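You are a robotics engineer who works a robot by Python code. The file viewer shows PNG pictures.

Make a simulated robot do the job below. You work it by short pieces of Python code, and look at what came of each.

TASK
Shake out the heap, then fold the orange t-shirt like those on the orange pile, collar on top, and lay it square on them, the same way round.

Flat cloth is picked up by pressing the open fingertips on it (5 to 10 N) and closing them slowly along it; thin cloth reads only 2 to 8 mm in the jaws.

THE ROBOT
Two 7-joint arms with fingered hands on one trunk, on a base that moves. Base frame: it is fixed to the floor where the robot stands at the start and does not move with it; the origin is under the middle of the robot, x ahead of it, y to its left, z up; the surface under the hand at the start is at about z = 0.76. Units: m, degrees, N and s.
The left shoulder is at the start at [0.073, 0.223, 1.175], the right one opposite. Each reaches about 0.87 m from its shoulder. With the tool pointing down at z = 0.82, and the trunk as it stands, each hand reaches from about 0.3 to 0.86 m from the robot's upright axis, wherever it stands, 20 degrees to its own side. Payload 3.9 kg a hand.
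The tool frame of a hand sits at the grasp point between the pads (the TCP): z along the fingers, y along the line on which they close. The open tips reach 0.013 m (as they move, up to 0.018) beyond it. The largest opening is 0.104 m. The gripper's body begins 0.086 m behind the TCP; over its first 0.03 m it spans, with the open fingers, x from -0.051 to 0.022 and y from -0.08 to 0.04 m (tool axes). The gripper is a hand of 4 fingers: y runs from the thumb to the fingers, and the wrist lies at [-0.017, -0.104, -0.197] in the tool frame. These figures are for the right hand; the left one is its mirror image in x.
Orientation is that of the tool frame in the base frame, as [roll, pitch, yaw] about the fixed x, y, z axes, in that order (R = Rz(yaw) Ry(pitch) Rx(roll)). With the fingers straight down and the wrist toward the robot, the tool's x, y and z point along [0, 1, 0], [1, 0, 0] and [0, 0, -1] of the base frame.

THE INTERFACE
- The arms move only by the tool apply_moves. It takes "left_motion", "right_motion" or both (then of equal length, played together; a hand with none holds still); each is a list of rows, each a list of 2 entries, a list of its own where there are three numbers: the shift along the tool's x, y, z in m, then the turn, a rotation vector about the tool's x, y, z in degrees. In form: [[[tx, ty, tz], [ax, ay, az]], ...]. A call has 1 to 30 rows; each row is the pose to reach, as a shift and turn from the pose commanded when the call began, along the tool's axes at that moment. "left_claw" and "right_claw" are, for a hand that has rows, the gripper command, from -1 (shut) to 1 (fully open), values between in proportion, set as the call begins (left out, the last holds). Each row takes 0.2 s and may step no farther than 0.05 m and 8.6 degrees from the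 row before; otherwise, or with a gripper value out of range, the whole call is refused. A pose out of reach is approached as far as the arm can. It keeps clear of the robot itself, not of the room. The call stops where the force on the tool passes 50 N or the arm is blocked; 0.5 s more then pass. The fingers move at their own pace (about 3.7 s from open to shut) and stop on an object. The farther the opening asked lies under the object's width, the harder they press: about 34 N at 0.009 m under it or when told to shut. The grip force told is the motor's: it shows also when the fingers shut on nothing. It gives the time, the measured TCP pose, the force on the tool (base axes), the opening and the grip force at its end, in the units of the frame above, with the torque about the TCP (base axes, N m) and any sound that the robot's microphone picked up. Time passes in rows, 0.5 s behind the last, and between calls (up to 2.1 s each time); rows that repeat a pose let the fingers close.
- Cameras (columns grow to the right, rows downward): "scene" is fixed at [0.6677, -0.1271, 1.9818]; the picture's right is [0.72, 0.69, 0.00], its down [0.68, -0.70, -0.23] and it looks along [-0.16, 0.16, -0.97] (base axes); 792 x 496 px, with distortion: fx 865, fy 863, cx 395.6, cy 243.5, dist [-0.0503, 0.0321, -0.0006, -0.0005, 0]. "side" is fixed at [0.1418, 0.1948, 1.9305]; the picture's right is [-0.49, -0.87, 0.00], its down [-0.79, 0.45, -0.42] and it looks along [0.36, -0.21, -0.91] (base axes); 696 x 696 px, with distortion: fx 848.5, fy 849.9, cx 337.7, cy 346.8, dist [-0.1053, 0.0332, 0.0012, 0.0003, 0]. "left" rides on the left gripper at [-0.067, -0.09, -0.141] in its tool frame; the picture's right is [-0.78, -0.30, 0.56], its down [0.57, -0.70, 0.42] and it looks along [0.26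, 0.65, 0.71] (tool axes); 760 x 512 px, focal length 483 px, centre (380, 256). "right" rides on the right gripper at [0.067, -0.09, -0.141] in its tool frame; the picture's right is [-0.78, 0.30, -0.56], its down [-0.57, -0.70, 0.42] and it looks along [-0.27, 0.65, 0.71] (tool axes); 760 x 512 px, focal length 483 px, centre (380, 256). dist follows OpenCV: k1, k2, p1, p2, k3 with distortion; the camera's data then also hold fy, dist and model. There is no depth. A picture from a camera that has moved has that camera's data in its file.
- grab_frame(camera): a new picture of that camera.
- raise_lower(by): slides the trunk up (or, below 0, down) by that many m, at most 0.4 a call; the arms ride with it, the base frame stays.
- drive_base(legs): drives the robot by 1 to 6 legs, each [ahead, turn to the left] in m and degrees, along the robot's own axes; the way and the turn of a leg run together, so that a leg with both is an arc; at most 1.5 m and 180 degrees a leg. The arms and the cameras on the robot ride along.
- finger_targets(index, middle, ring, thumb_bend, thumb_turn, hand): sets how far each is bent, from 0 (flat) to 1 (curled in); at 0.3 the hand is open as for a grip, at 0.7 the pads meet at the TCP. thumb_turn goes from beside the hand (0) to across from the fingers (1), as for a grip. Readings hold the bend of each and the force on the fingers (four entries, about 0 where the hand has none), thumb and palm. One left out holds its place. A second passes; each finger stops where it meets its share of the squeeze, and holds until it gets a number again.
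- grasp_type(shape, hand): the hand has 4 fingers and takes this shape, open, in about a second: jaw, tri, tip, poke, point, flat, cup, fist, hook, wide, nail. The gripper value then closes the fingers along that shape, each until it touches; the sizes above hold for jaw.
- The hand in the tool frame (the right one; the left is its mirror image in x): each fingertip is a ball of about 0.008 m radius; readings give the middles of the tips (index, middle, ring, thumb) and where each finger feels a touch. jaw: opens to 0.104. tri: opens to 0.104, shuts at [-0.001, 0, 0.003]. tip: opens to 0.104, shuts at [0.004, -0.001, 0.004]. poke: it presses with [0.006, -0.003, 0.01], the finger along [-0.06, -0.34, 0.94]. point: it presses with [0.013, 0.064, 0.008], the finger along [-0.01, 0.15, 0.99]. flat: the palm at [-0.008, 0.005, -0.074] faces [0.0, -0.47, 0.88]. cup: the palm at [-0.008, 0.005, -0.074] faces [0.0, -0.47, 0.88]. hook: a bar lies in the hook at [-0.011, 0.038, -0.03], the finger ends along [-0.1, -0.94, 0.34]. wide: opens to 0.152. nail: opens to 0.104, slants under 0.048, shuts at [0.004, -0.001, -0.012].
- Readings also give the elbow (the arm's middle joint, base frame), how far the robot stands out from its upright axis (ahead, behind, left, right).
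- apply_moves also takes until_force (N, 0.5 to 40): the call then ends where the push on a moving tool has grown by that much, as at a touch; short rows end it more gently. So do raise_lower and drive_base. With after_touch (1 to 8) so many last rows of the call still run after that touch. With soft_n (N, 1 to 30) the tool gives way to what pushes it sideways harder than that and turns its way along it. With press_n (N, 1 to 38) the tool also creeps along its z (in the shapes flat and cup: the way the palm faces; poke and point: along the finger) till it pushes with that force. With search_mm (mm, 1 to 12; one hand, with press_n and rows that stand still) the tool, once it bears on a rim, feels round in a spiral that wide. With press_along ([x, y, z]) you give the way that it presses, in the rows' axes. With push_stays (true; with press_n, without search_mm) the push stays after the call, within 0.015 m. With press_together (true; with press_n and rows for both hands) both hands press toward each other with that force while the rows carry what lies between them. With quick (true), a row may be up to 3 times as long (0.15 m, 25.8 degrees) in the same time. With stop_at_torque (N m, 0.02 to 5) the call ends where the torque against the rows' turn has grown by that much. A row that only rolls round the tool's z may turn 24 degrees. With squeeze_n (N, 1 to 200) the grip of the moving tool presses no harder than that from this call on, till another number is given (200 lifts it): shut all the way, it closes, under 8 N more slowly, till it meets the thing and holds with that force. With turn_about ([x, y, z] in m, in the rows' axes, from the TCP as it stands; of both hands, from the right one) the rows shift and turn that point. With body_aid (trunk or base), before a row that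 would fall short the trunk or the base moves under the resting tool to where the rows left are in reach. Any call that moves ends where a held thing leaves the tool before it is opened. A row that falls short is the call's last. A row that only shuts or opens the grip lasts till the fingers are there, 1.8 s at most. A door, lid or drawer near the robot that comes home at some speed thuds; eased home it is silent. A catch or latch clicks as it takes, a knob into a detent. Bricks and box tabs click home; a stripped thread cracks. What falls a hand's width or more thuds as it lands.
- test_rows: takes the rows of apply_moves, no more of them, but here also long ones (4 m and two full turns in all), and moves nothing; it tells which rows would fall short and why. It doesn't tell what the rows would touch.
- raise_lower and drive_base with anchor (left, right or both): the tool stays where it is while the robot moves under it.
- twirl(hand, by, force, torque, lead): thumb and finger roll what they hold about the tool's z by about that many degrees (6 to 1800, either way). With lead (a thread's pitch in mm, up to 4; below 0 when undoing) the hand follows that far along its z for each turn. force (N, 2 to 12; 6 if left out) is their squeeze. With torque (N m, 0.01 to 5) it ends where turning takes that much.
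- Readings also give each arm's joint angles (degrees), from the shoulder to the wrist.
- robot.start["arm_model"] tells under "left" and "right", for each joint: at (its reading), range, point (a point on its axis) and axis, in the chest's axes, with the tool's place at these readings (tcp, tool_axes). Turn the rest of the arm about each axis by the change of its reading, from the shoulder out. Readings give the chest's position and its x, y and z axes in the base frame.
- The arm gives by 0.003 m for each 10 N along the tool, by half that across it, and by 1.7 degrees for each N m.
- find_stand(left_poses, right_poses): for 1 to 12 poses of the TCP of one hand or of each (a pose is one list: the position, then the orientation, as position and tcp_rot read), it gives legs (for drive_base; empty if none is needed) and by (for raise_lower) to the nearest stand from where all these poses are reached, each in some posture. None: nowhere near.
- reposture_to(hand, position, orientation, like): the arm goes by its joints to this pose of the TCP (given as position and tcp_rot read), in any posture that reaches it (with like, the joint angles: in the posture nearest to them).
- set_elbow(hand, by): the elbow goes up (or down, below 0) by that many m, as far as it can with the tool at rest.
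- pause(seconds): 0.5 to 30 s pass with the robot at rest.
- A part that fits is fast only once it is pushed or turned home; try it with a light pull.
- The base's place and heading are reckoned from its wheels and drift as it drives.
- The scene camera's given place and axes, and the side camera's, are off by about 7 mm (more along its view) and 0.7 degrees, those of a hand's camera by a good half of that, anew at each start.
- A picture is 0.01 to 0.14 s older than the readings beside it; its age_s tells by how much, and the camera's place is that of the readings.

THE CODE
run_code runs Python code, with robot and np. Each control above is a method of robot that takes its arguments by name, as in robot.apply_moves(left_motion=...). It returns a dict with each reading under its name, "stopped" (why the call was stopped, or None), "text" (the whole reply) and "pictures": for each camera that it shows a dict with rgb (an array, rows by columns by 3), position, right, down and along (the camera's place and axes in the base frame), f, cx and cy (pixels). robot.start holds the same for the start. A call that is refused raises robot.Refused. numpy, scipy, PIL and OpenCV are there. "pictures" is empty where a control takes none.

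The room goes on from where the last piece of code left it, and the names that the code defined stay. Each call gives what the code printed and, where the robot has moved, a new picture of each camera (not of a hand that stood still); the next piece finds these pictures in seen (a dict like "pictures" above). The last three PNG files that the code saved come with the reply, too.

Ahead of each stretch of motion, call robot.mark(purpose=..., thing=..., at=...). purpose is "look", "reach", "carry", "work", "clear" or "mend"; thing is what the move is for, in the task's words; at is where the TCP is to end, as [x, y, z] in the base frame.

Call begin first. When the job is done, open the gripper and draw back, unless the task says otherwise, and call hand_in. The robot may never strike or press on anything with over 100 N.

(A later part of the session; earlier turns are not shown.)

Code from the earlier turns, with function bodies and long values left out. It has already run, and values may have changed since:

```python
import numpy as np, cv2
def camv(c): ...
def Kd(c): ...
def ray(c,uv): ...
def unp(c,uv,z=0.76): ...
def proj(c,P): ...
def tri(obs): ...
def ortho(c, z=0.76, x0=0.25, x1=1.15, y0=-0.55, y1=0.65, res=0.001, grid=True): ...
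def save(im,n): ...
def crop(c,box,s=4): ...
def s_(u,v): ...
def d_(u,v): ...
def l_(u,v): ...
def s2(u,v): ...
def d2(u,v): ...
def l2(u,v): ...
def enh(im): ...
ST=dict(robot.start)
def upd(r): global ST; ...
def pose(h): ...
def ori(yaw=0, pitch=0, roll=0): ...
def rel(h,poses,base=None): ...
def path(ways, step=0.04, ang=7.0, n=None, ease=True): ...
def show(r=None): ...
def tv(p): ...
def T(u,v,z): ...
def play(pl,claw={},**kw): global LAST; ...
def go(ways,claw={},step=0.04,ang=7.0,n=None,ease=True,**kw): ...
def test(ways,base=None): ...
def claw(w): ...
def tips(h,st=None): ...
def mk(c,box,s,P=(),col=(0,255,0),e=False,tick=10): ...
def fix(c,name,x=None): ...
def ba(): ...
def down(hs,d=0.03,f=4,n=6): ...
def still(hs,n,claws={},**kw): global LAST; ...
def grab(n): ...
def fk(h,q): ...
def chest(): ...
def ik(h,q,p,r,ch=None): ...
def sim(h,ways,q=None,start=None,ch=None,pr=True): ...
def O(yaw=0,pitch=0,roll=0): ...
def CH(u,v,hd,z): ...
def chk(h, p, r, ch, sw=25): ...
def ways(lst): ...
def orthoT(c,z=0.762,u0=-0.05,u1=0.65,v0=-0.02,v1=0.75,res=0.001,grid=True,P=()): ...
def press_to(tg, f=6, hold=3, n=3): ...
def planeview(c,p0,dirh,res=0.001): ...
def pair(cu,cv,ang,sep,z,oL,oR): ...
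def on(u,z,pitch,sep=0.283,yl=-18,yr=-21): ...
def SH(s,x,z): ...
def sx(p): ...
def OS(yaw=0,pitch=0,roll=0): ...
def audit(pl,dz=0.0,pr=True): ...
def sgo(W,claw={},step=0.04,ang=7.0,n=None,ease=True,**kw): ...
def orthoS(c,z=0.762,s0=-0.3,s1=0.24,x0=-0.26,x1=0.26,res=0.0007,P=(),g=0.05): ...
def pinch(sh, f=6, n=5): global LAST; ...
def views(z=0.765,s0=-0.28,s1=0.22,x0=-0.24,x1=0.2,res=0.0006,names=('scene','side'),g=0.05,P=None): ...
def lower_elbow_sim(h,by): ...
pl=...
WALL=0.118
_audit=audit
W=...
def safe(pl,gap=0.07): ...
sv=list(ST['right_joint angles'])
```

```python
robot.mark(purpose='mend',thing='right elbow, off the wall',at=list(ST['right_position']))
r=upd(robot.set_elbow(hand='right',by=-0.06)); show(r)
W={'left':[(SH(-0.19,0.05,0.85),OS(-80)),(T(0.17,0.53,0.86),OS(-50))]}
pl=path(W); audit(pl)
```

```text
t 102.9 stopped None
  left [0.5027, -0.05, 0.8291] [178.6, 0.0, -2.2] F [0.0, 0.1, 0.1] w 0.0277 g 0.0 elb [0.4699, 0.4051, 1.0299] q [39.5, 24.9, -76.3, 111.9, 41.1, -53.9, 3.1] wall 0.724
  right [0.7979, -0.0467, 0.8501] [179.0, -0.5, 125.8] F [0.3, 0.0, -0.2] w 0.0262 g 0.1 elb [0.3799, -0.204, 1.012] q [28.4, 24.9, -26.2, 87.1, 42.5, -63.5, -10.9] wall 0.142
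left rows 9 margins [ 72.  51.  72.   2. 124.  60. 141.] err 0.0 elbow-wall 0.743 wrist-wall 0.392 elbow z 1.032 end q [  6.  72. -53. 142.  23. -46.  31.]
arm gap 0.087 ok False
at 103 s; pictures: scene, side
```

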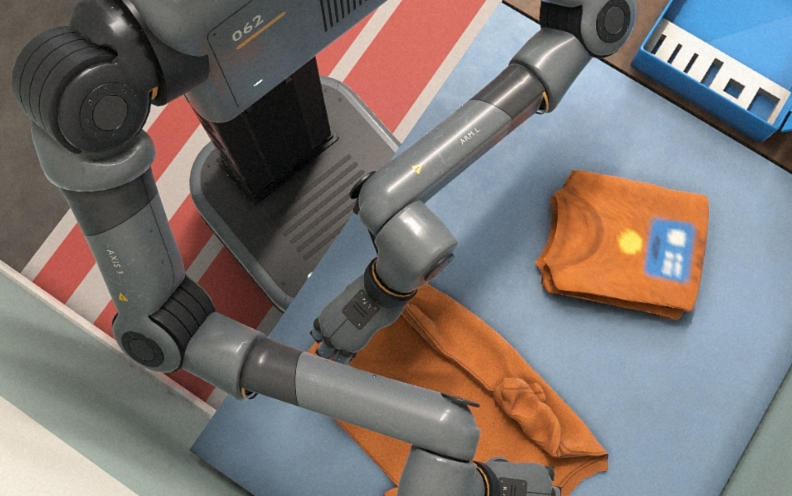

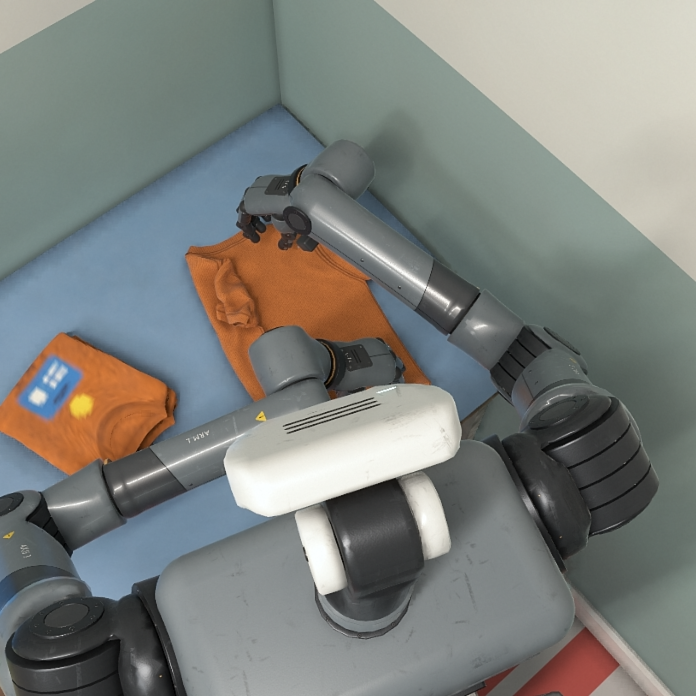

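```python
W={'left':[(SH(-0.17,0.06,0.852),OS(-78)),(T(0.24,0.52,0.865),OS(-52)),(T(0.31,0.60,0.865),OS(-40))]}
robot.mark(purpose='clear',thing='left hand, out of the right arm\'s way',at=list(W['left'][-1][0]))
r=sgo(W,step=0.045)
save(views(),'o.png')
W={'right':[(SH(0.10,-0.10,0.85),OS(0)),(SH(0.075,-0.155,0.84),OS(-45)),(SH(0.06,-0.183,0.815),OS(-75))]}
audit(path(W))
```

```text
left rows 11 margins [ 80.  52.  72.  10. 117.  60. 149.] err 0.0 elbow-wall 0.745 wrist-wall 0.394 elbow z 1.032 end q [ 14.  79. -45. 127.  47. -37.  23.]
arm gap 0.088
t 105.6 stopped None
  left [0.6659, 0.3161, 0.8653] [179.9, 0.3, 47.7] F [-0.1, 0.0, 0.0] w 0.0277 g 0.0 elb [0.348, 0.6209, 1.167] q [13.5, 79.1, -45.0, 126.8, 47.7, -36.3, 22.5] wall 0.959
  right [0.7981, -0.0473, 0.8499] [179.0, -0.5, 125.8] F [0.2, 0.0, -0.2] w 0.0262 g 0.1 elb [0.3801, -0.204, 1.013] q [28.5, 25.0, -26.4, 87.0, 42.5, -63.3, -10.8] wall 0.142
right rows 19 margins [ 88.  29. 121.  56. 124.  22.  82.] err 0.0 elbow-wall 0.144 wrist-wall 0.156 elbow z 0.979 end q [ 27.   6. -15.  69. -24. -93.  90.]
arm gap 0.29 ok True
at 106 s; pictures: scene, left, side, o.png
```

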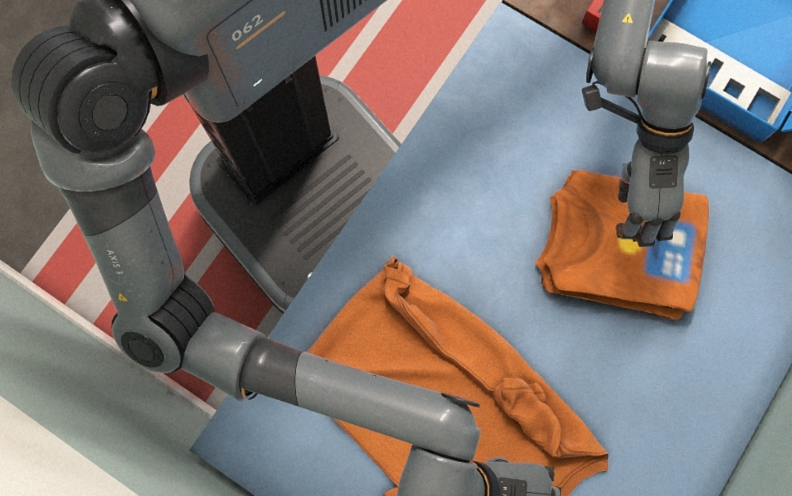

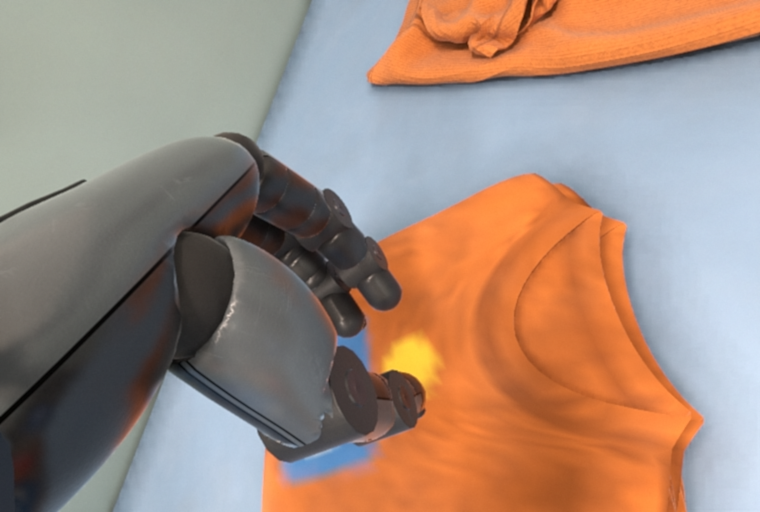

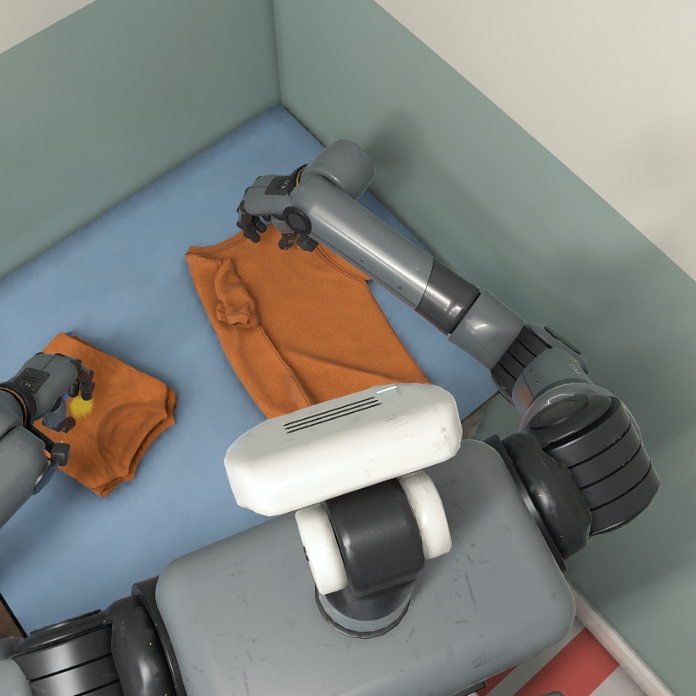

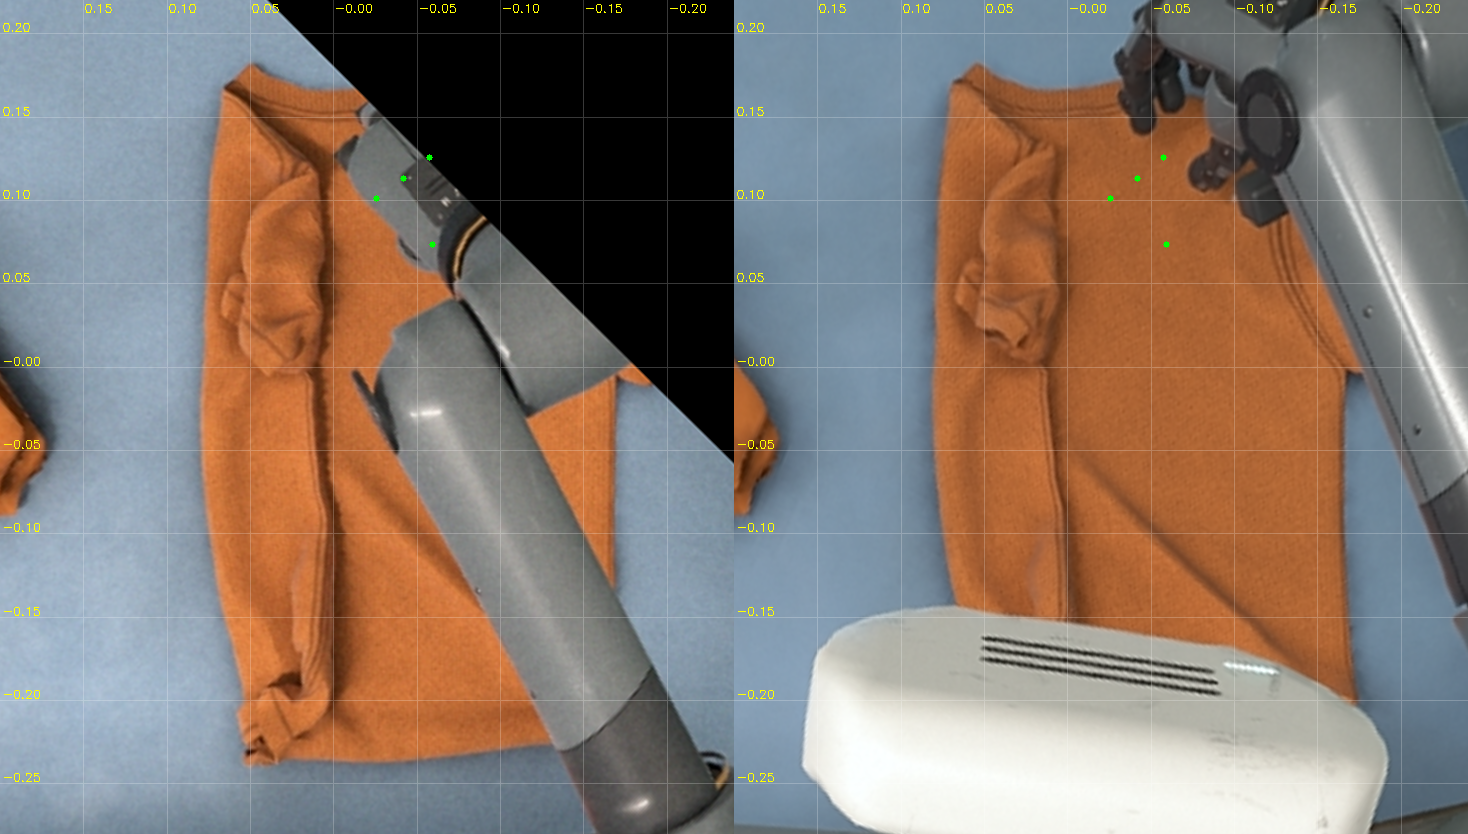

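```python
def camgap(h,w,q=None):
    q=np.array(q if q is not None else ST[h+'_joint angles'],float); sg=1 if h=='right' else -1; out=[]
    for p,r in w:
        q,e,pts=ik(h,q,p,r); c=p+r.apply([sg*0.067,-0.09,-0.141]); a,b=pts[3],pts[5]; t=np.clip((c-a)@(b-a)/((b-a)@(b-a)),0,1)
        cp,cr=chest(); el=cr.inv().apply(pts[3]-cp)
        out.append((round(np.linalg.norm(c-a-t*(b-a)),3),int(q[5]),int(q[6]),el.round(2).tolist()))
    return out
st=robot.start; tp,tr,pts,_=fk('right',st['right_joint angles']); c=tp+tr.apply([0.067,-0.09,-0.141]); a,b=pts[3],pts[5]; t=np.clip((c-a)@(b-a)/((b-a)@(b-a)),0,1); print('start',np.linalg.norm(c-a-t*(b-a)))
for x in camgap('right',path(W)['right'][::2]+[(SH(0.06,-0.185,0.785),OS(-75)),(SH(0.06,-0.10,0.85),OS(-75,5)),(SH(0.06,-0.01,0.80),OS(-80,8))]): print(x)
```

```text
start 0.09969475443999912
(np.float64(0.1), -63, -7, [0.24, -0.32, -0.22])
(np.float64(0.102), -63, 5, [0.23, -0.31, -0.23])
(np.float64(0.102), -65, 18, [0.22, -0.3, -0.24])
(np.float64(0.102), -68, 30, [0.22, -0.29, -0.24])
(np.float64(0.102), -71, 41, [0.22, -0.28, -0.25])
(np.float64(0.102), -76, 52, [0.21, -0.27, -0.25])
(np.float64(0.102), -81, 62, [0.21, -0.26, -0.25])
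(np.float64(0.102), -86, 72, [0.22, -0.25, -0.25])
(np.float64(0.102), -90, 82, [0.22, -0.24, -0.25])
(np.float64(0.102), -92, 89, [0.23, -0.23, -0.25])
(np.float64(0.102), -88, 92, [0.23, -0.23, -0.25])
(np.float64(0.102), -101, 94, [0.24, -0.19, -0.24])
(np.float64(0.102), -98, 113, [0.26, -0.13, -0.2])
at 106 s; pictures: none, as the robot has not moved
```

```python
robot.mark(purpose='reach',thing='right sleeve of the orange t-shirt',at=list(SH(0.06,-0.183,0.78)))
r=sgo({'right':[(SH(0.095,-0.115,0.85),OS(-15))]},ang=8.2,ease=False)
if not r['stopped'] and tv(ST['right_elbow'])[1]>0.145:
    r=sgo({'right':[(SH(0.07,-0.165,0.838),OS(-50)),(SH(0.06,-0.183,0.815),OS(-72))]},ang=7.8)
    save(np.hstack([orthoS(grab(n),0.768,-0.05,0.19,-0.27,-0.07,0.0003,[sx(t) for t in tips('right')],0.02) for n in ('right','side')]),'o.png')
```

```text
right rows 7 margins [ 89.  39. 121.  54. 128.  43. 131.] err 0.0 elbow-wall 0.145 wrist-wall 0.159 elbow z 0.986 end q [ 23.  16. -22.  87.   0. -72.  41.]
arm gap 0.285
t 107.4 stopped None
  left [0.6658, 0.3162, 0.8651] [179.9, 0.2, 47.7] F [-0.3, 0.1, 0.0] w 0.0277 g 0.1 elb [0.348, 0.6209, 1.167] q [13.5, 79.0, -45.1, 126.8, 47.6, -36.4, 22.5] wall 0.959
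  right [0.8005, -0.1167, 0.8502] [179.8, -0.3, 72.5] F [0.1, 0.1, 0.0] w 0.0262 g 0.1 elb [0.3579, -0.163, 0.9839] q [22.6, 15.5, -21.6, 86.7, -0.3, -71.9, 40.7] wall 0.186
right rows 9 margins [ 87.  29. 126.  57. 140.  24.  85.] err 0.0 elbow-wall 0.19 wrist-wall 0.185 elbow z 0.978 end q [ 26.   6. -15.  71. -24. -91.  87.]
arm gap 0.29
t 109.6 stopped None
  left [0.6657, 0.316, 0.865] [179.9, 0.2, 47.7] F [0.1, -0.1, 0.3] w 0.0277 g 0.0 elb [0.348, 0.6209, 1.167] q [13.5, 79.0, -45.1, 126.8, 47.6, -36.4, 22.5] wall 0.959
  right [0.7629, -0.1838, 0.8154] [179.5, 0.2, 16.1] F [-0.1, -0.2, 0.1] w 0.0262 g 0.0 elb [0.378, -0.15, 0.992] q [26.7, 13.4, -24.3, 73.0, -14.3, -94.1, 92.6] wall 0.195
at 110 s; pictures: scene, right, side, o.png
```

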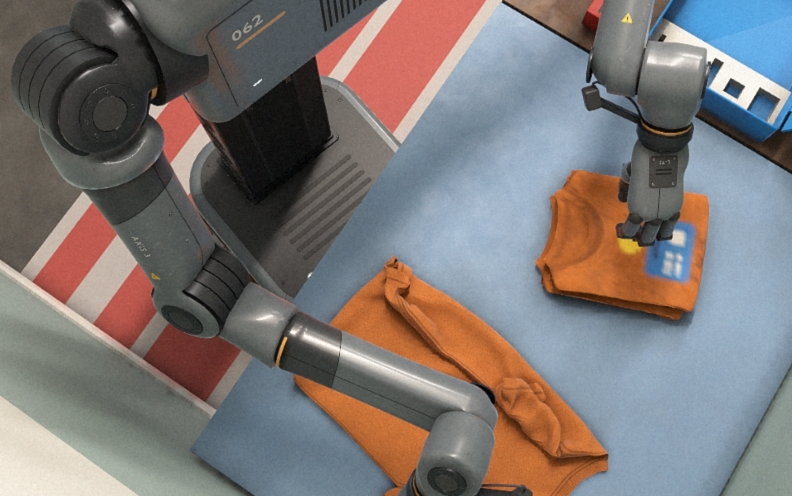

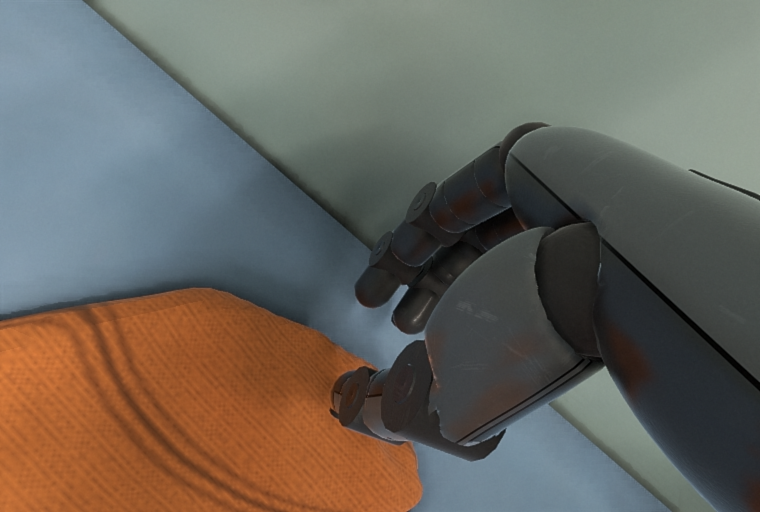

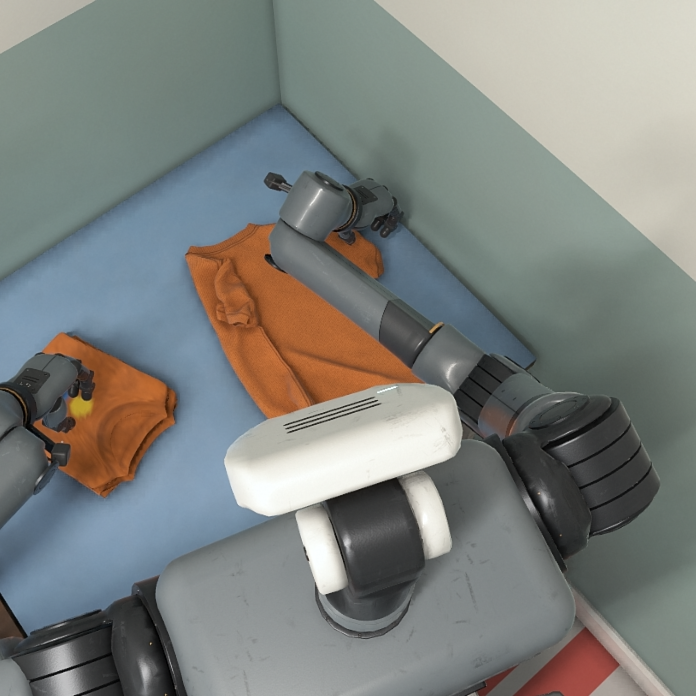

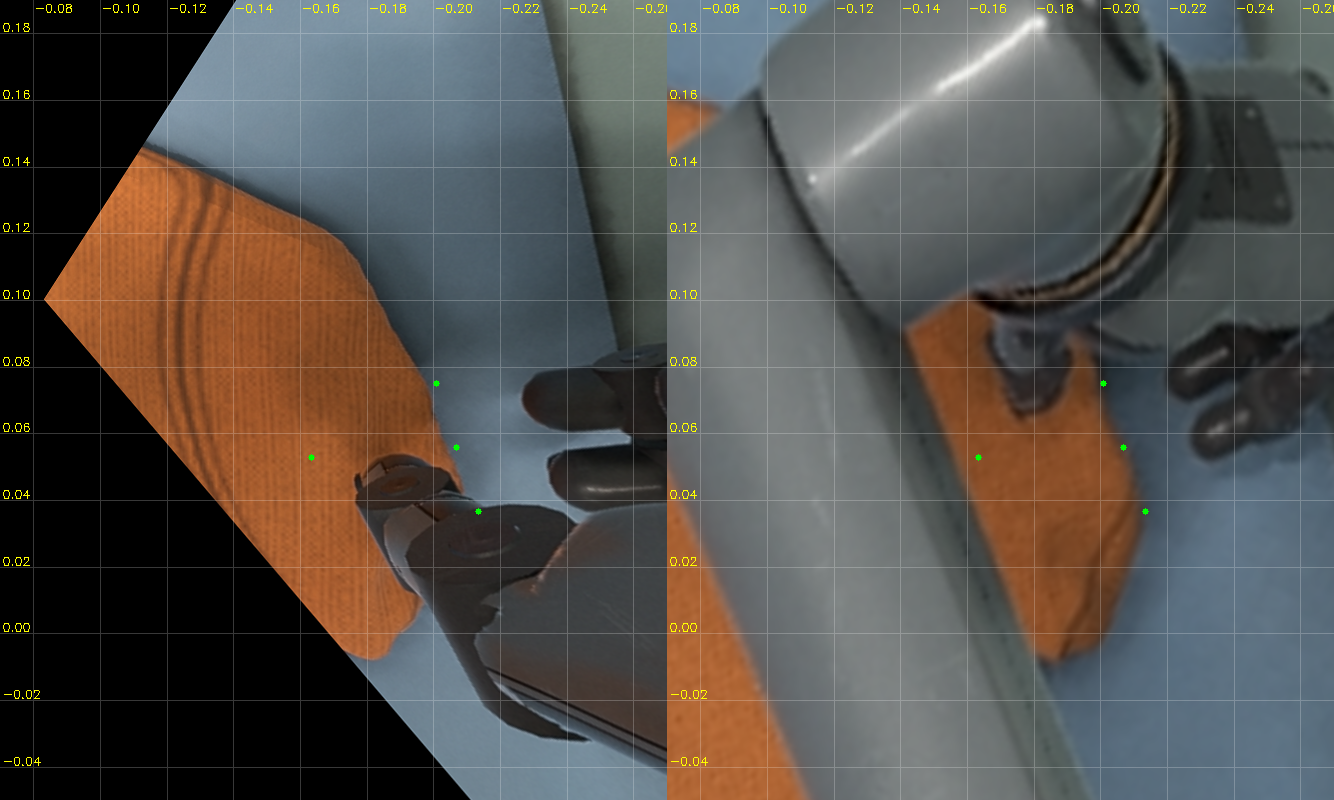

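```python
r=sgo({'right':[(SH(0.067,-0.180,0.787),OS(-74))]},n=2,ease=False)
r=still(['right'],5,press_n=6); show(r)
if ST['right_contact_force'][2]<4: r=still(['right'],2,press_n=6); show(r)
r=pinch({'right':-0.013})
print(sx(ST['right_position']),ST['right_fingertips'])
```

```text
right rows 2 margins [ 94.  35. 122.  63. 150.  23.  75.] err 0.0 elbow-wall 0.2 wrist-wall 0.196 elbow z 0.994 end q [ 29.  12. -25.  65. -14. -91.  97.]
arm gap 0.29
t 110.5 stopped None
  left [0.6657, 0.3161, 0.8652] [179.9, 0.2, 47.7] F [0.4, -0.2, 0.4] w 0.0277 g 0.0 elb [0.348, 0.6209, 1.1659] q [13.5, 79.1, -45.0, 126.9, 47.7, -36.4, 22.5] wall 0.959
  right [0.771, -0.1805, 0.7874] [-180.0, 0.0, 14.2] F [0.2, 0.2, -0.2] w 0.0262 g 0.1 elb [0.3879, -0.1448, 0.9969] q [29.1, 12.9, -26.5, 65.8, -12.2, -90.8, 97.4] wall 0.199
t 111.8 stopped None
  left [0.6654, 0.3163, 0.8653] [179.8, 0.2, 47.7] F [0.5, 0.1, 0.3] w 0.0277 g 0.0 elb [0.348, 0.6209, 1.1659] q [13.5, 79.1, -45.0, 126.9, 47.7, -36.4, 22.5] wall 0.959
  right [0.7714, -0.1805, 0.779] [-179.9, -0.1, 14.3] F [-0.2, 0.4, 5.7] w 0.0266 g 0.1 elb [0.3879, -0.1441, 0.997] q [29.1, 12.6, -26.7, 64.2, -12.2, -89.3, 97.9] wall 0.199
t 113.7 stopped None
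  left [0.6654, 0.3163, 0.8653] [179.8, 0.2, 47.7] F [0.1, 0.3, 0.1] w 0.0277 g 0.0 elb [0.348, 0.6209, 1.1659] q [13.6, 79.1, -45.0, 126.9, 47.7, -36.4, 22.5] wall 0.959
  right [0.7681, -0.1674, 0.779] [-179.9, -0.1, 14.2] F [1.0, 0.1, 4.5] w 0.0 g 34.2 elb [0.387, -0.1382, 0.994] q [28.7, 11.5, -27.2, 65.0, -13.1, -90.4, 98.7] wall 0.205
[ 0.06442364 -0.16690962] [[0.0075, 0.0037, 0.0044], [-0.0107, 0.005, 0.0046], [-0.0279, 0.0005, 0.0], [-0.0012, -0.0064, 0.0036]]
at 114 s; pictures: scene, right, side
```

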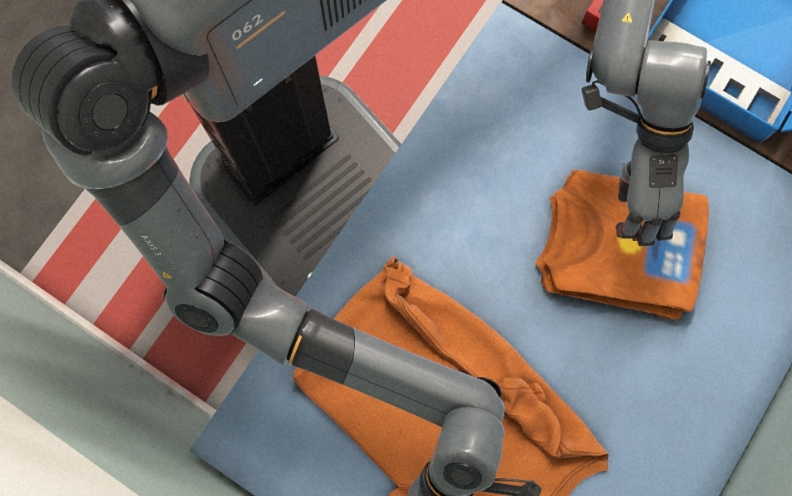

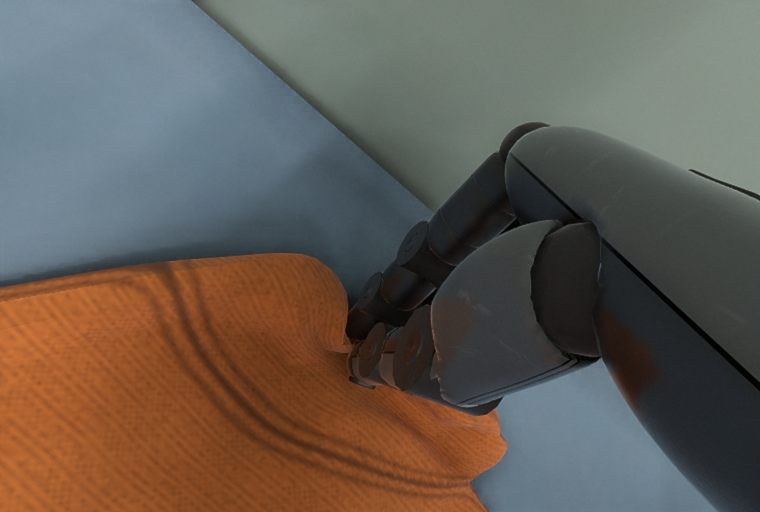

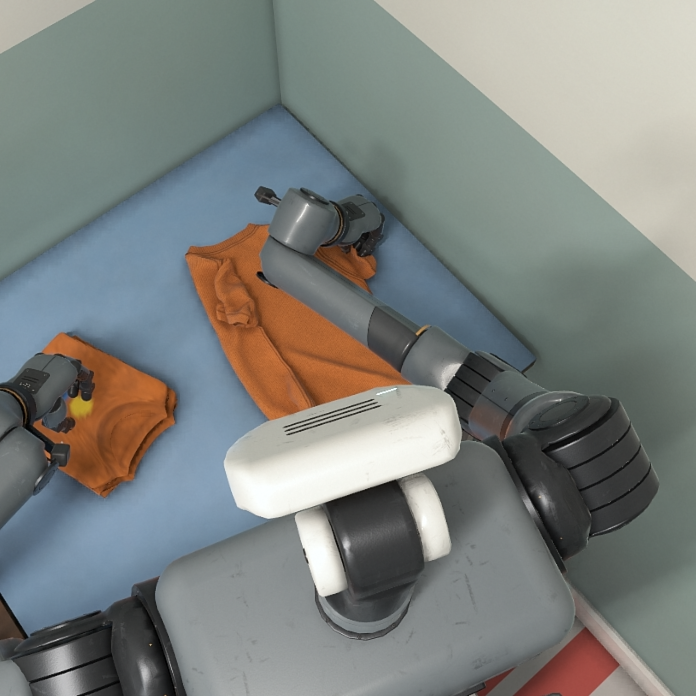

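```python
W={'right':[(SH(0.064,-0.152,0.805),OS(-75,1)),(SH(0.064,-0.118,0.829),OS(-78,3)),(SH(0.064,-0.080,0.822),OS(-81,6)),(SH(0.064,-0.052,0.796),OS(-84,8))]}
robot.mark(purpose='work',thing='the orange t-shirt: fold its right sleeve in',at=list(W['right'][-1][0]))
r=sgo(W,step=0.018,ang=4)
save(views(),'o.png')
```

```text
right rows 10 margins [ 95.  19. 113.  44. 145.  11.  55.] err 0.0 elbow-wall 0.207 wrist-wall 0.214 elbow z 0.995 end q [  41.   -4.  -34.   46.  -18. -101.  117.]
arm gap 0.137
t 116.2 stopped None
  left [0.6659, 0.3161, 0.8654] [179.9, 0.2, 47.7] F [0.0, 0.2, 0.2] w 0.0277 g 0.0 elb [0.3481, 0.621, 1.1669] q [13.5, 79.0, -45.1, 126.8, 47.6, -36.4, 22.5] wall 0.959
  right [0.7719, -0.0534, 0.794] [172.0, 0.0, 3.9] F [0.0, -0.1, 0.2] w 0.0 g 33.8 elb [0.4319, -0.0598, 1.0291] q [41.6, -1.6, -38.5, 46.4, -12.6, -102.0, 119.6] wall 0.274
at 116 s; pictures: scene, right, side, o.png
```

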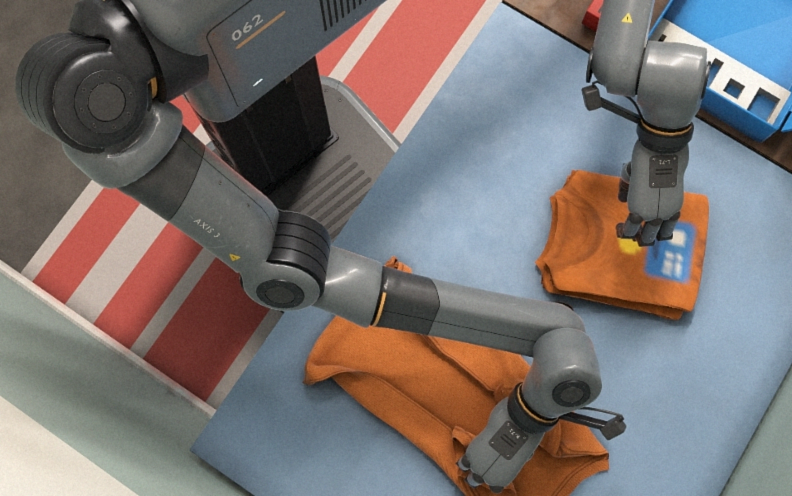

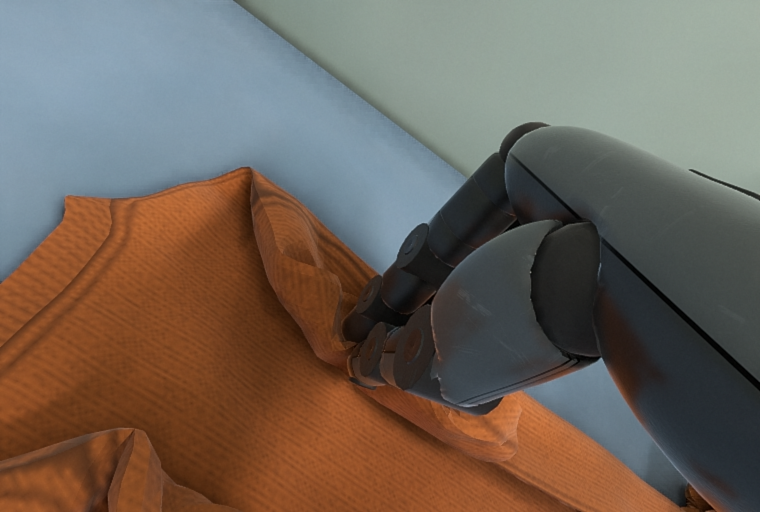

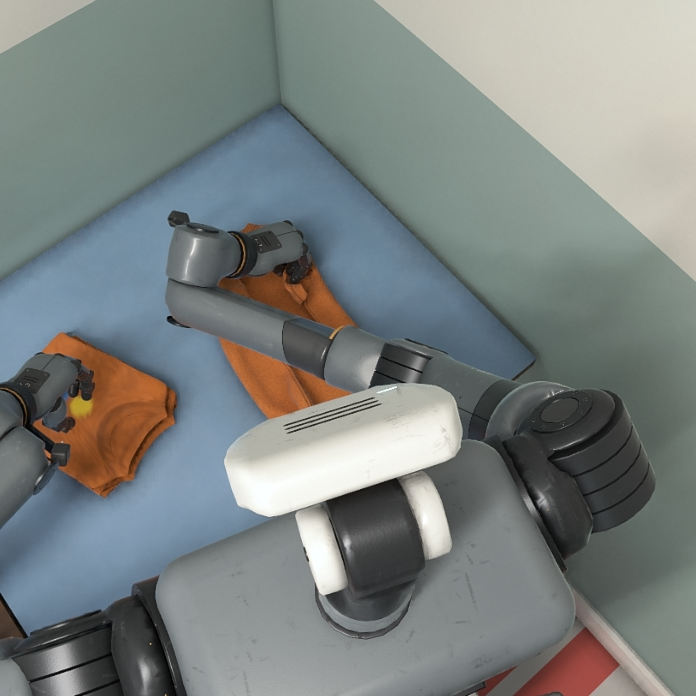

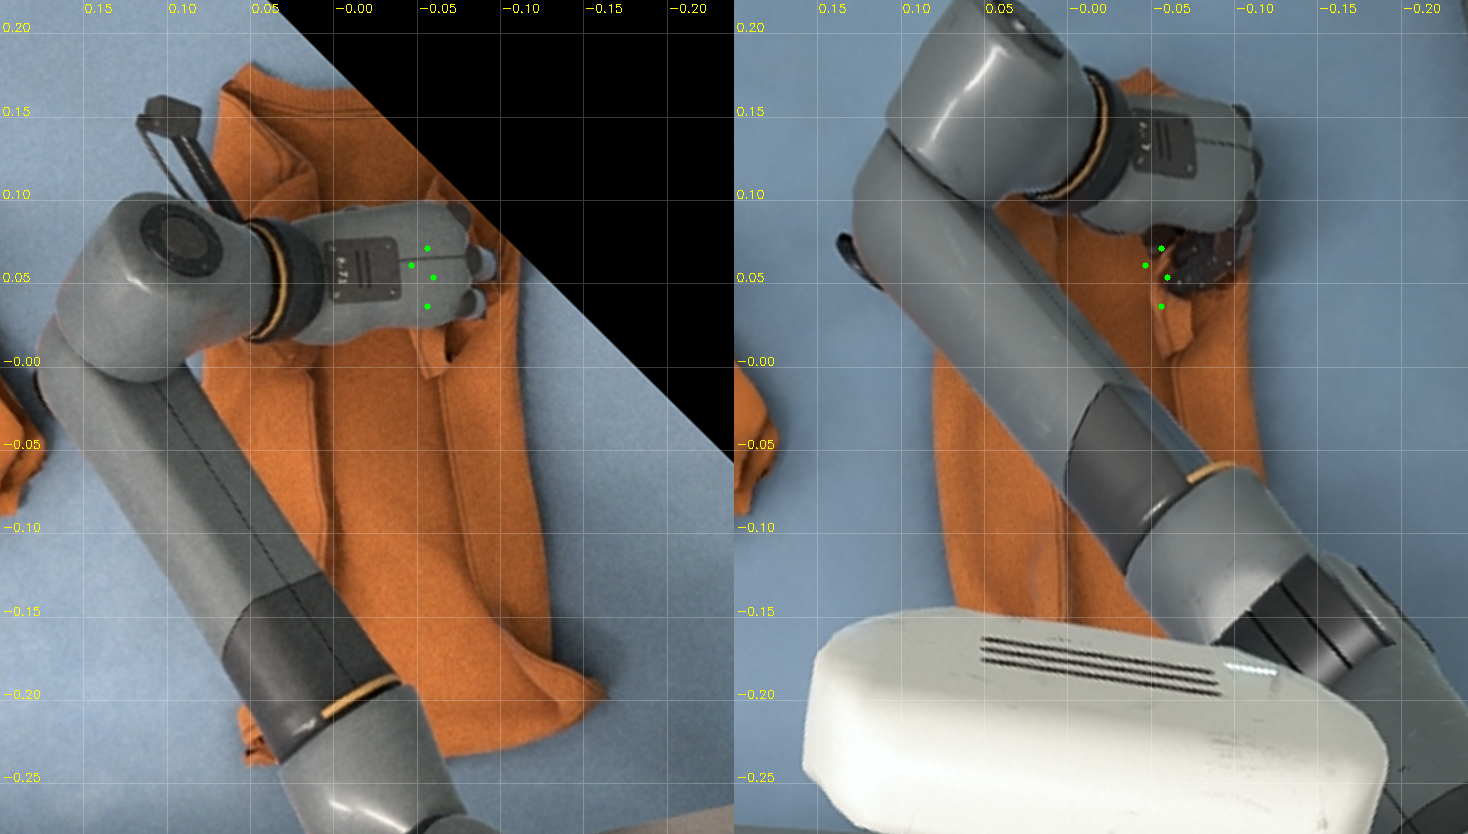

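```python
W={'right':[(SH(0.063,-0.036,0.802),OS(-81,7)),(SH(0.062,-0.018,0.797),OS(-78,6))]}
r=sgo(W,step=0.012,ang=4)
save(views(names=('scene','side','right'),x0=-0.2,x1=0.12),'o.png')
```

```text
right rows 4 margins [106.  20. 107.  46. 151.  12.  53.] err 0.0001 elbow-wall 0.273 wrist-wall 0.354 elbow z 1.024 end q [  40.   -3.  -40.   50.  -13. -101.  117.]
arm gap 0.113
t 117.6 stopped None
  left [0.6658, 0.3162, 0.8651] [179.9, 0.2, 47.7] F [0.0, -0.2, 0.2] w 0.0277 g 0.1 elb [0.3481, 0.621, 1.1669] q [13.5, 79.1, -45.0, 126.9, 47.6, -36.4, 22.5] wall 0.959
  right [0.7707, -0.0178, 0.7964] [174.2, 0.0, 10.0] F [0.2, -0.1, -0.4] w 0.0 g 33.6 elb [0.4289, -0.0618, 1.0248] q [40.9, -1.0, -43.3, 51.3, -9.1, -101.8, 117.8] wall 0.273
at 118 s; pictures: scene, right, side, o.png
```

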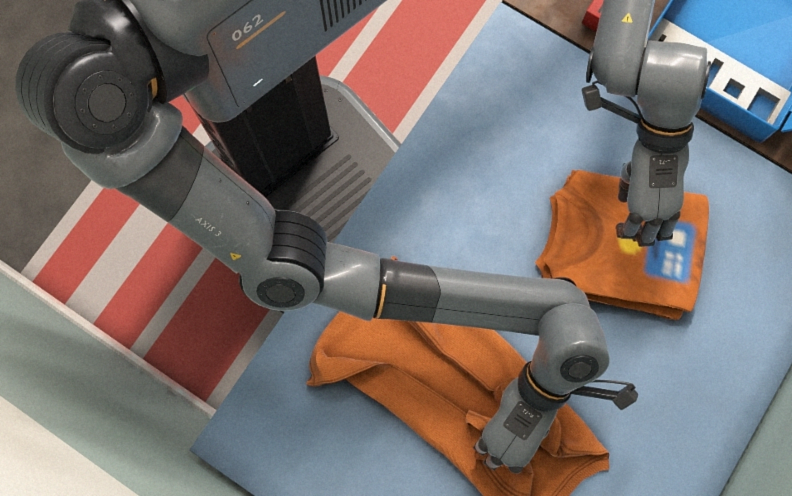

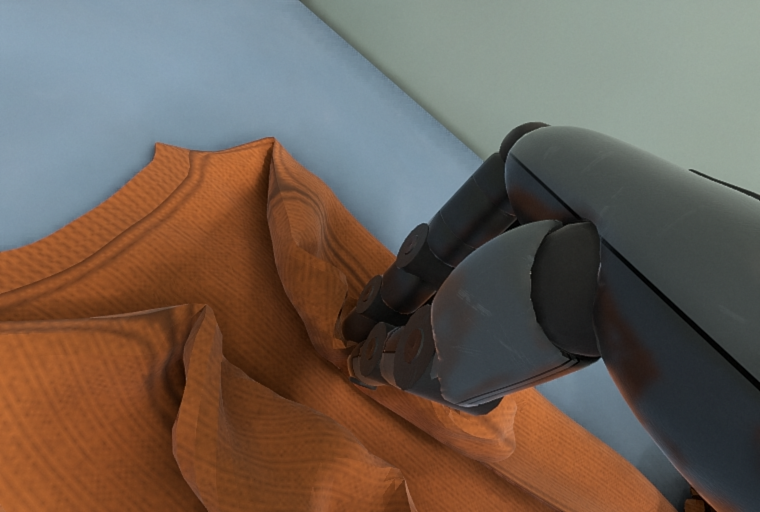

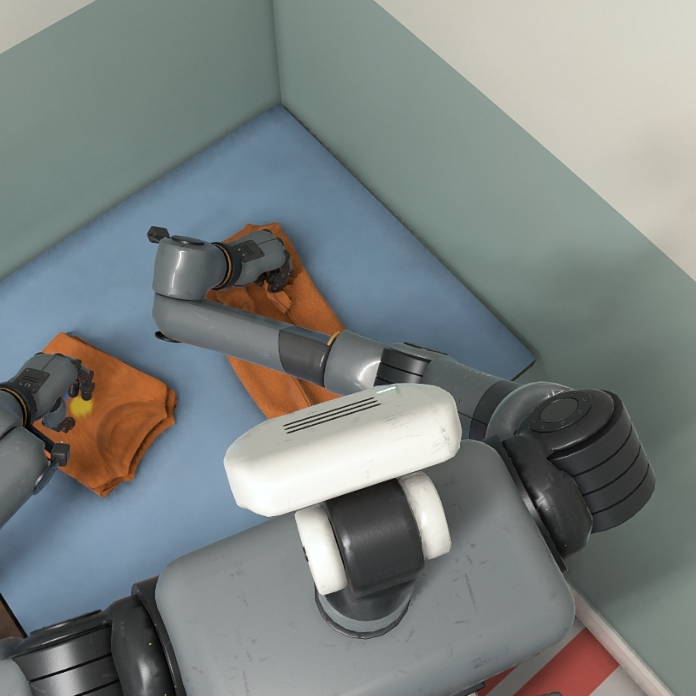

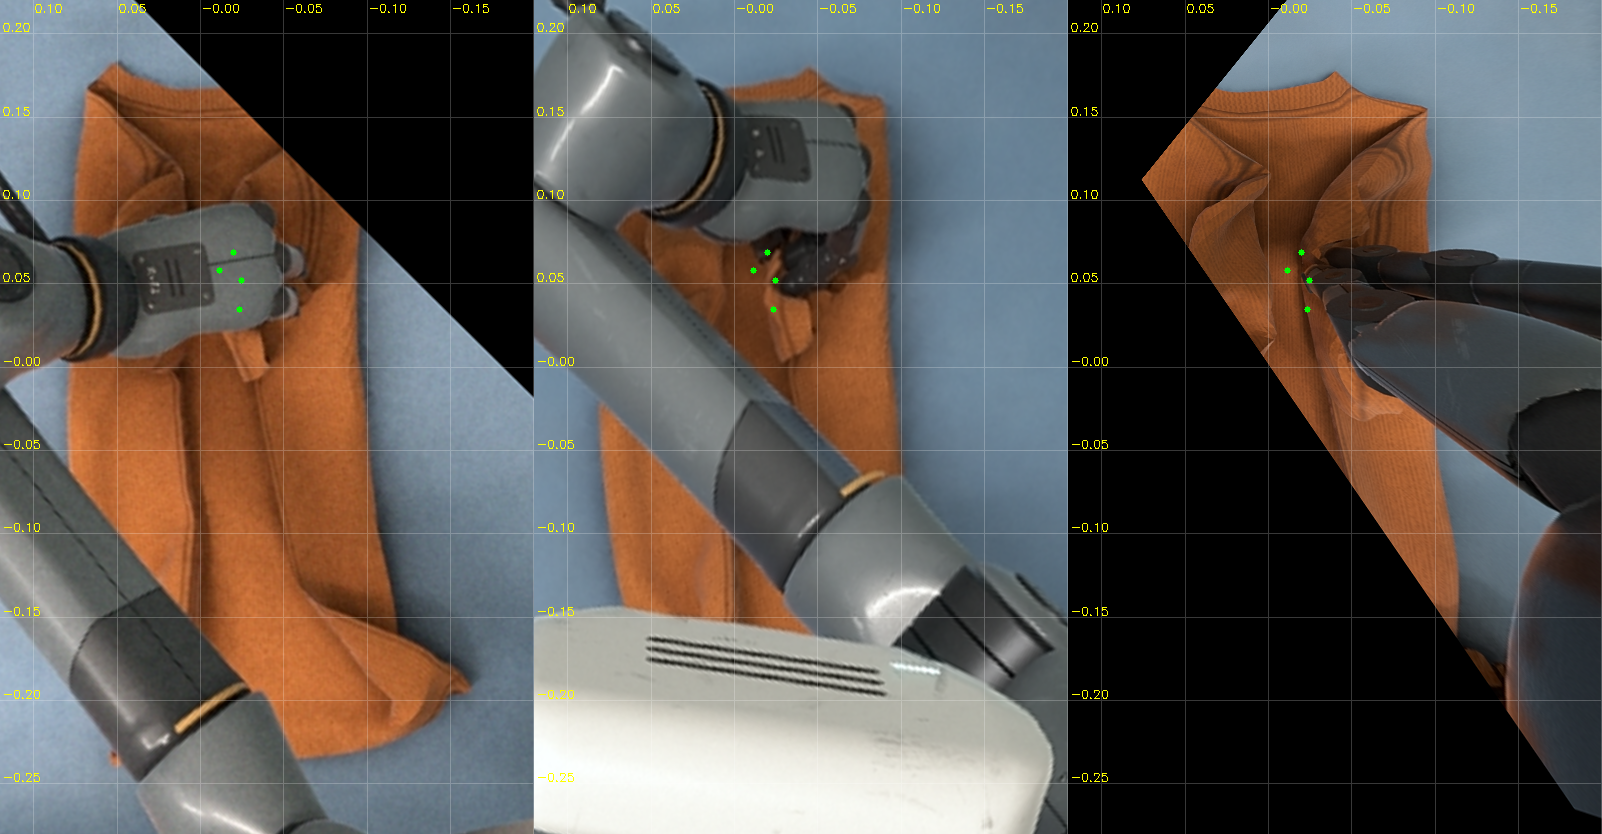

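```python
for yaw in (-45,-60,-75):
    print(yaw)
    sim('right',[(SH(0.05,-0.01,0.84),OS(-70,3)),(SH(-0.12,-0.10,0.845),OS(yaw)),(SH(-0.195,-0.14,0.815),OS(yaw)),(SH(-0.195,-0.14,0.78),OS(yaw)),(SH(-0.2,-0.09,0.82),OS(yaw)),(SH(-0.21,-0.04,0.79),OS(yaw))])
```

```text
-45
right [ 0.759 -0.01   0.84 ] q [  36.    4.  -43.   69.  -10. -107.  108.] err 0.0 elb [ 0.414 -0.089  1.01 ] wall elb 0.249 wrist 0.374
right [ 0.586 -0.094  0.845] q [   1.   33.  -44.  123.  -13. -100.   89.] err 0.0 elb [ 0.232 -0.236  0.98 ] wall elb 0.138 wrist 0.292
right [ 0.51  -0.131  0.815] q [-15.  44. -43. 131. -18. -90.  94.] err 0.0 elb [ 0.147 -0.27   1.014] wall elb 0.12 wrist 0.269
right [ 0.51  -0.131  0.78 ] q [-15.  43. -45. 125. -20. -86.  96.] err 0.0 elb [ 0.146 -0.266  1.011] wall elb 0.121 wrist 0.269
right [ 0.507 -0.081  0.82 ] q [-12.  37. -50. 130. -24. -97.  94.] err 0.0 elb [ 0.163 -0.242  0.99 ] wall elb 0.126 wrist 0.319
right [ 0.499 -0.031  0.79 ] q [ -9.  30. -58. 122. -29. -98.  98.] err 0.0 elb [ 0.173 -0.211  0.971] wall elb 0.148 wrist 0.37
-60
right [ 0.759 -0.01   0.84 ] q [  36.    4.  -43.   69.  -10. -107.  108.] err 0.0 elb [ 0.414 -0.089  1.01 ] wall elb 0.249 wrist 0.374
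right [ 0.586 -0.094  0.845] q [   3.   26.  -43.  119.  -16. -109.   97.] err 0.0 elb [ 0.247 -0.205  0.966] wall elb 0.166 wrist 0.307
right [ 0.51  -0.131  0.815] q [ -13.   36.  -43.  127.  -20. -101.  101.] err 0.0 elb [ 0.16  -0.24   0.989] wall elb 0.148 wrist 0.285
right [ 0.51  -0.131  0.78 ] q [-13.  35. -44. 122. -21. -97. 104.] err 0.0 elb [ 0.158 -0.237  0.988] wall elb 0.148 wrist 0.284
right [ 0.507 -0.081  0.82 ] q [  -9.   30.  -50.  126.  -25. -107.  103.] err 0.0 elb [ 0.177 -0.212  0.971] wall elb 0.152 wrist 0.334
right [ 0.499 -0.031  0.79 ] q [  -8.   24.  -57.  118.  -29. -108.  108.] err 0.0 elb [ 0.185 -0.183  0.959] wall elb 0.175 wrist 0.385
-75
right [ 0.759 -0.01   0.84 ] q [  36.    4.  -43.   69.  -10. -107.  108.] err 0.0 elb [ 0.414 -0.089  1.01 ] wall elb 0.249 wrist 0.374
right [ 0.586 -0.094  0.845] q [   2.   13.  -37.  111.  -26. -115.   99.] err 0.0 elb [ 0.248 -0.142  0.948] wall elb 0.214 wrist 0.316
right [ 0.51  -0.131  0.815] q [ -14.   21.  -37.  122.  -28. -108.  102.] err 0.0 elb [ 0.159 -0.172  0.96 ] wall elb 0.215 wrist 0.293
right [ 0.51  -0.131  0.78 ] q [ -15.   21.  -38.  116.  -28. -103.  105.] err 0.0 elb [ 0.154 -0.172  0.96 ] wall elb 0.215 wrist 0.293
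right [ 0.507 -0.081  0.82 ] q [ -12.   16.  -44.  119.  -33. -113.  104.] err 0.0 elb [ 0.171 -0.147  0.951] wall elb 0.218 wrist 0.343
right [ 0.499 -0.031  0.79 ] q [ -12.   11.  -50.  112.  -36. -112.  111.] err 0.0 elb [ 0.174 -0.122  0.947] wall elb 0.239 wrist 0.394
at 118 s; pictures: none, as the robot has not moved
```

```python
robot.mark(purpose='clear',thing='folded right sleeve of the orange t-shirt',at=list(SH(0.06,-0.008,0.86)))
pl={'right':[(SH(0.062-0.0004*i,-0.018+0.0025*i,0.797),OS(-78+0.5*i,6-0.6*i)) for i in range(1,6)]}
if safe(pl):
    r=play(pl,claw={'right':claw(0.026)}); show(r)
    r=upd(robot.raise_lower(by=0.065)); show(r)
    for yaw in (-65,-75):
        print(yaw)
        sim('right',[(SH(-0.12,-0.10,0.85),OS(yaw,-3)),(SH(-0.195,-0.14,0.825),OS(yaw)),(SH(-0.195,-0.14,0.78),OS(yaw)),(SH(-0.2,-0.09,0.82),OS(yaw)),(SH(-0.21,-0.04,0.79),OS(yaw))])
    save(views(names=('scene','side'),x0=-0.2,x1=0.12),'o.png')
```

```text
right rows 5 margins [106.  22. 104.  50. 155.  13.  55.] err 0.0 elbow-wall 0.272 wrist-wall 0.377 elbow z 1.022 end q [  40.   -1.  -43.   54.   -8. -101.  116.]
arm gap 0.113
t 119.0 stopped None
  left [0.6657, 0.3161, 0.8652] [179.9, 0.2, 47.7] F [0.1, -0.2, 0.5] w 0.0277 g 0.1 elb [0.3481, 0.621, 1.1669] q [13.5, 79.1, -45.0, 126.9, 47.6, -36.4, 22.5] wall 0.959
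  right [0.77, -0.0065, 0.7971] [176.9, -0.2, 12.2] F [0.3, 0.1, 0.2] w 0.027 g 0.0 elb [0.4258, -0.0631, 1.0222] q [40.0, -0.9, -42.6, 53.9, -8.6, -101.0, 116.0] wall 0.272
t 120.5 stopped None
  left [0.666, 0.3164, 0.9293] [179.9, 0.2, 47.7] F [0.1, 0.0, 0.3] w 0.0277 g 0.1 elb [0.348, 0.6209, 1.2321] q [13.6, 79.1, -45.2, 126.8, 47.5, -36.3, 22.6] wall 0.959
  right [0.7697, -0.0063, 0.8616] [176.9, -0.2, 12.1] F [0.5, 0.2, 0.0] w 0.0266 g 0.1 elb [0.426, -0.064, 1.087] q [40.0, -0.7, -43.0, 54.1, -8.1, -101.1, 116.2] wall 0.271
-65
right [ 0.586 -0.094  0.85 ] q [   1.   24.  -43.  110.  -15. -103.  104.] err 0.0 elb [ 0.24  -0.194  1.026] wall elb 0.178 wrist 0.3
right [ 0.51  -0.131  0.825] q [-12.  33. -45. 117. -21. -97. 109.] err 0.0 elb [ 0.163 -0.227  1.046] wall elb 0.16 wrist 0.288
right [ 0.51  -0.131  0.78 ] q [-12.  32. -47. 109. -22. -91. 112.] err 0.0 elb [ 0.166 -0.222  1.042] wall elb 0.16 wrist 0.288
right [ 0.507 -0.081  0.82 ] q [ -10.   27.  -51.  114.  -25. -101.  111.] err 0.0 elb [ 0.175 -0.199  1.03 ] wall elb 0.166 wrist 0.338
right [ 0.499 -0.031  0.79 ] q [  -8.   21.  -56.  106.  -28. -101.  116.] err 0.0 elb [ 0.184 -0.168  1.019] wall elb 0.188 wrist 0.389
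-75
right [ 0.586 -0.094  0.85 ] q [   2.   20.  -41.  106.  -16. -108.  110.] err 0.0 elb [ 0.248 -0.174  1.02 ] wall elb 0.196 wrist 0.305
right [ 0.51  -0.131  0.825] q [ -11.   28.  -43.  115.  -21. -103.  114.] err 0.0 elb [ 0.171 -0.206  1.034] wall elb 0.179 wrist 0.293
right [ 0.51  -0.131  0.78 ] q [-11.  27. -45. 107. -21. -97. 117.] err 0.0 elb [ 0.174 -0.202  1.032] wall elb 0.179 wrist 0.293
right [ 0.507 -0.081  0.82 ] q [  -9.   22.  -49.  111.  -25. -107.  116.] err 0.0 elb [ 0.182 -0.179  1.022] wall elb 0.184 wrist 0.343
right [ 0.499 -0.031  0.79 ] q [  -8.   16.  -54.  103.  -27. -106.  122.] err 0.0 elb [ 0.191 -0.149  1.014] wall elb 0.206 wrist 0.394
at 120 s; pictures: scene, right, left, side, o.png
```

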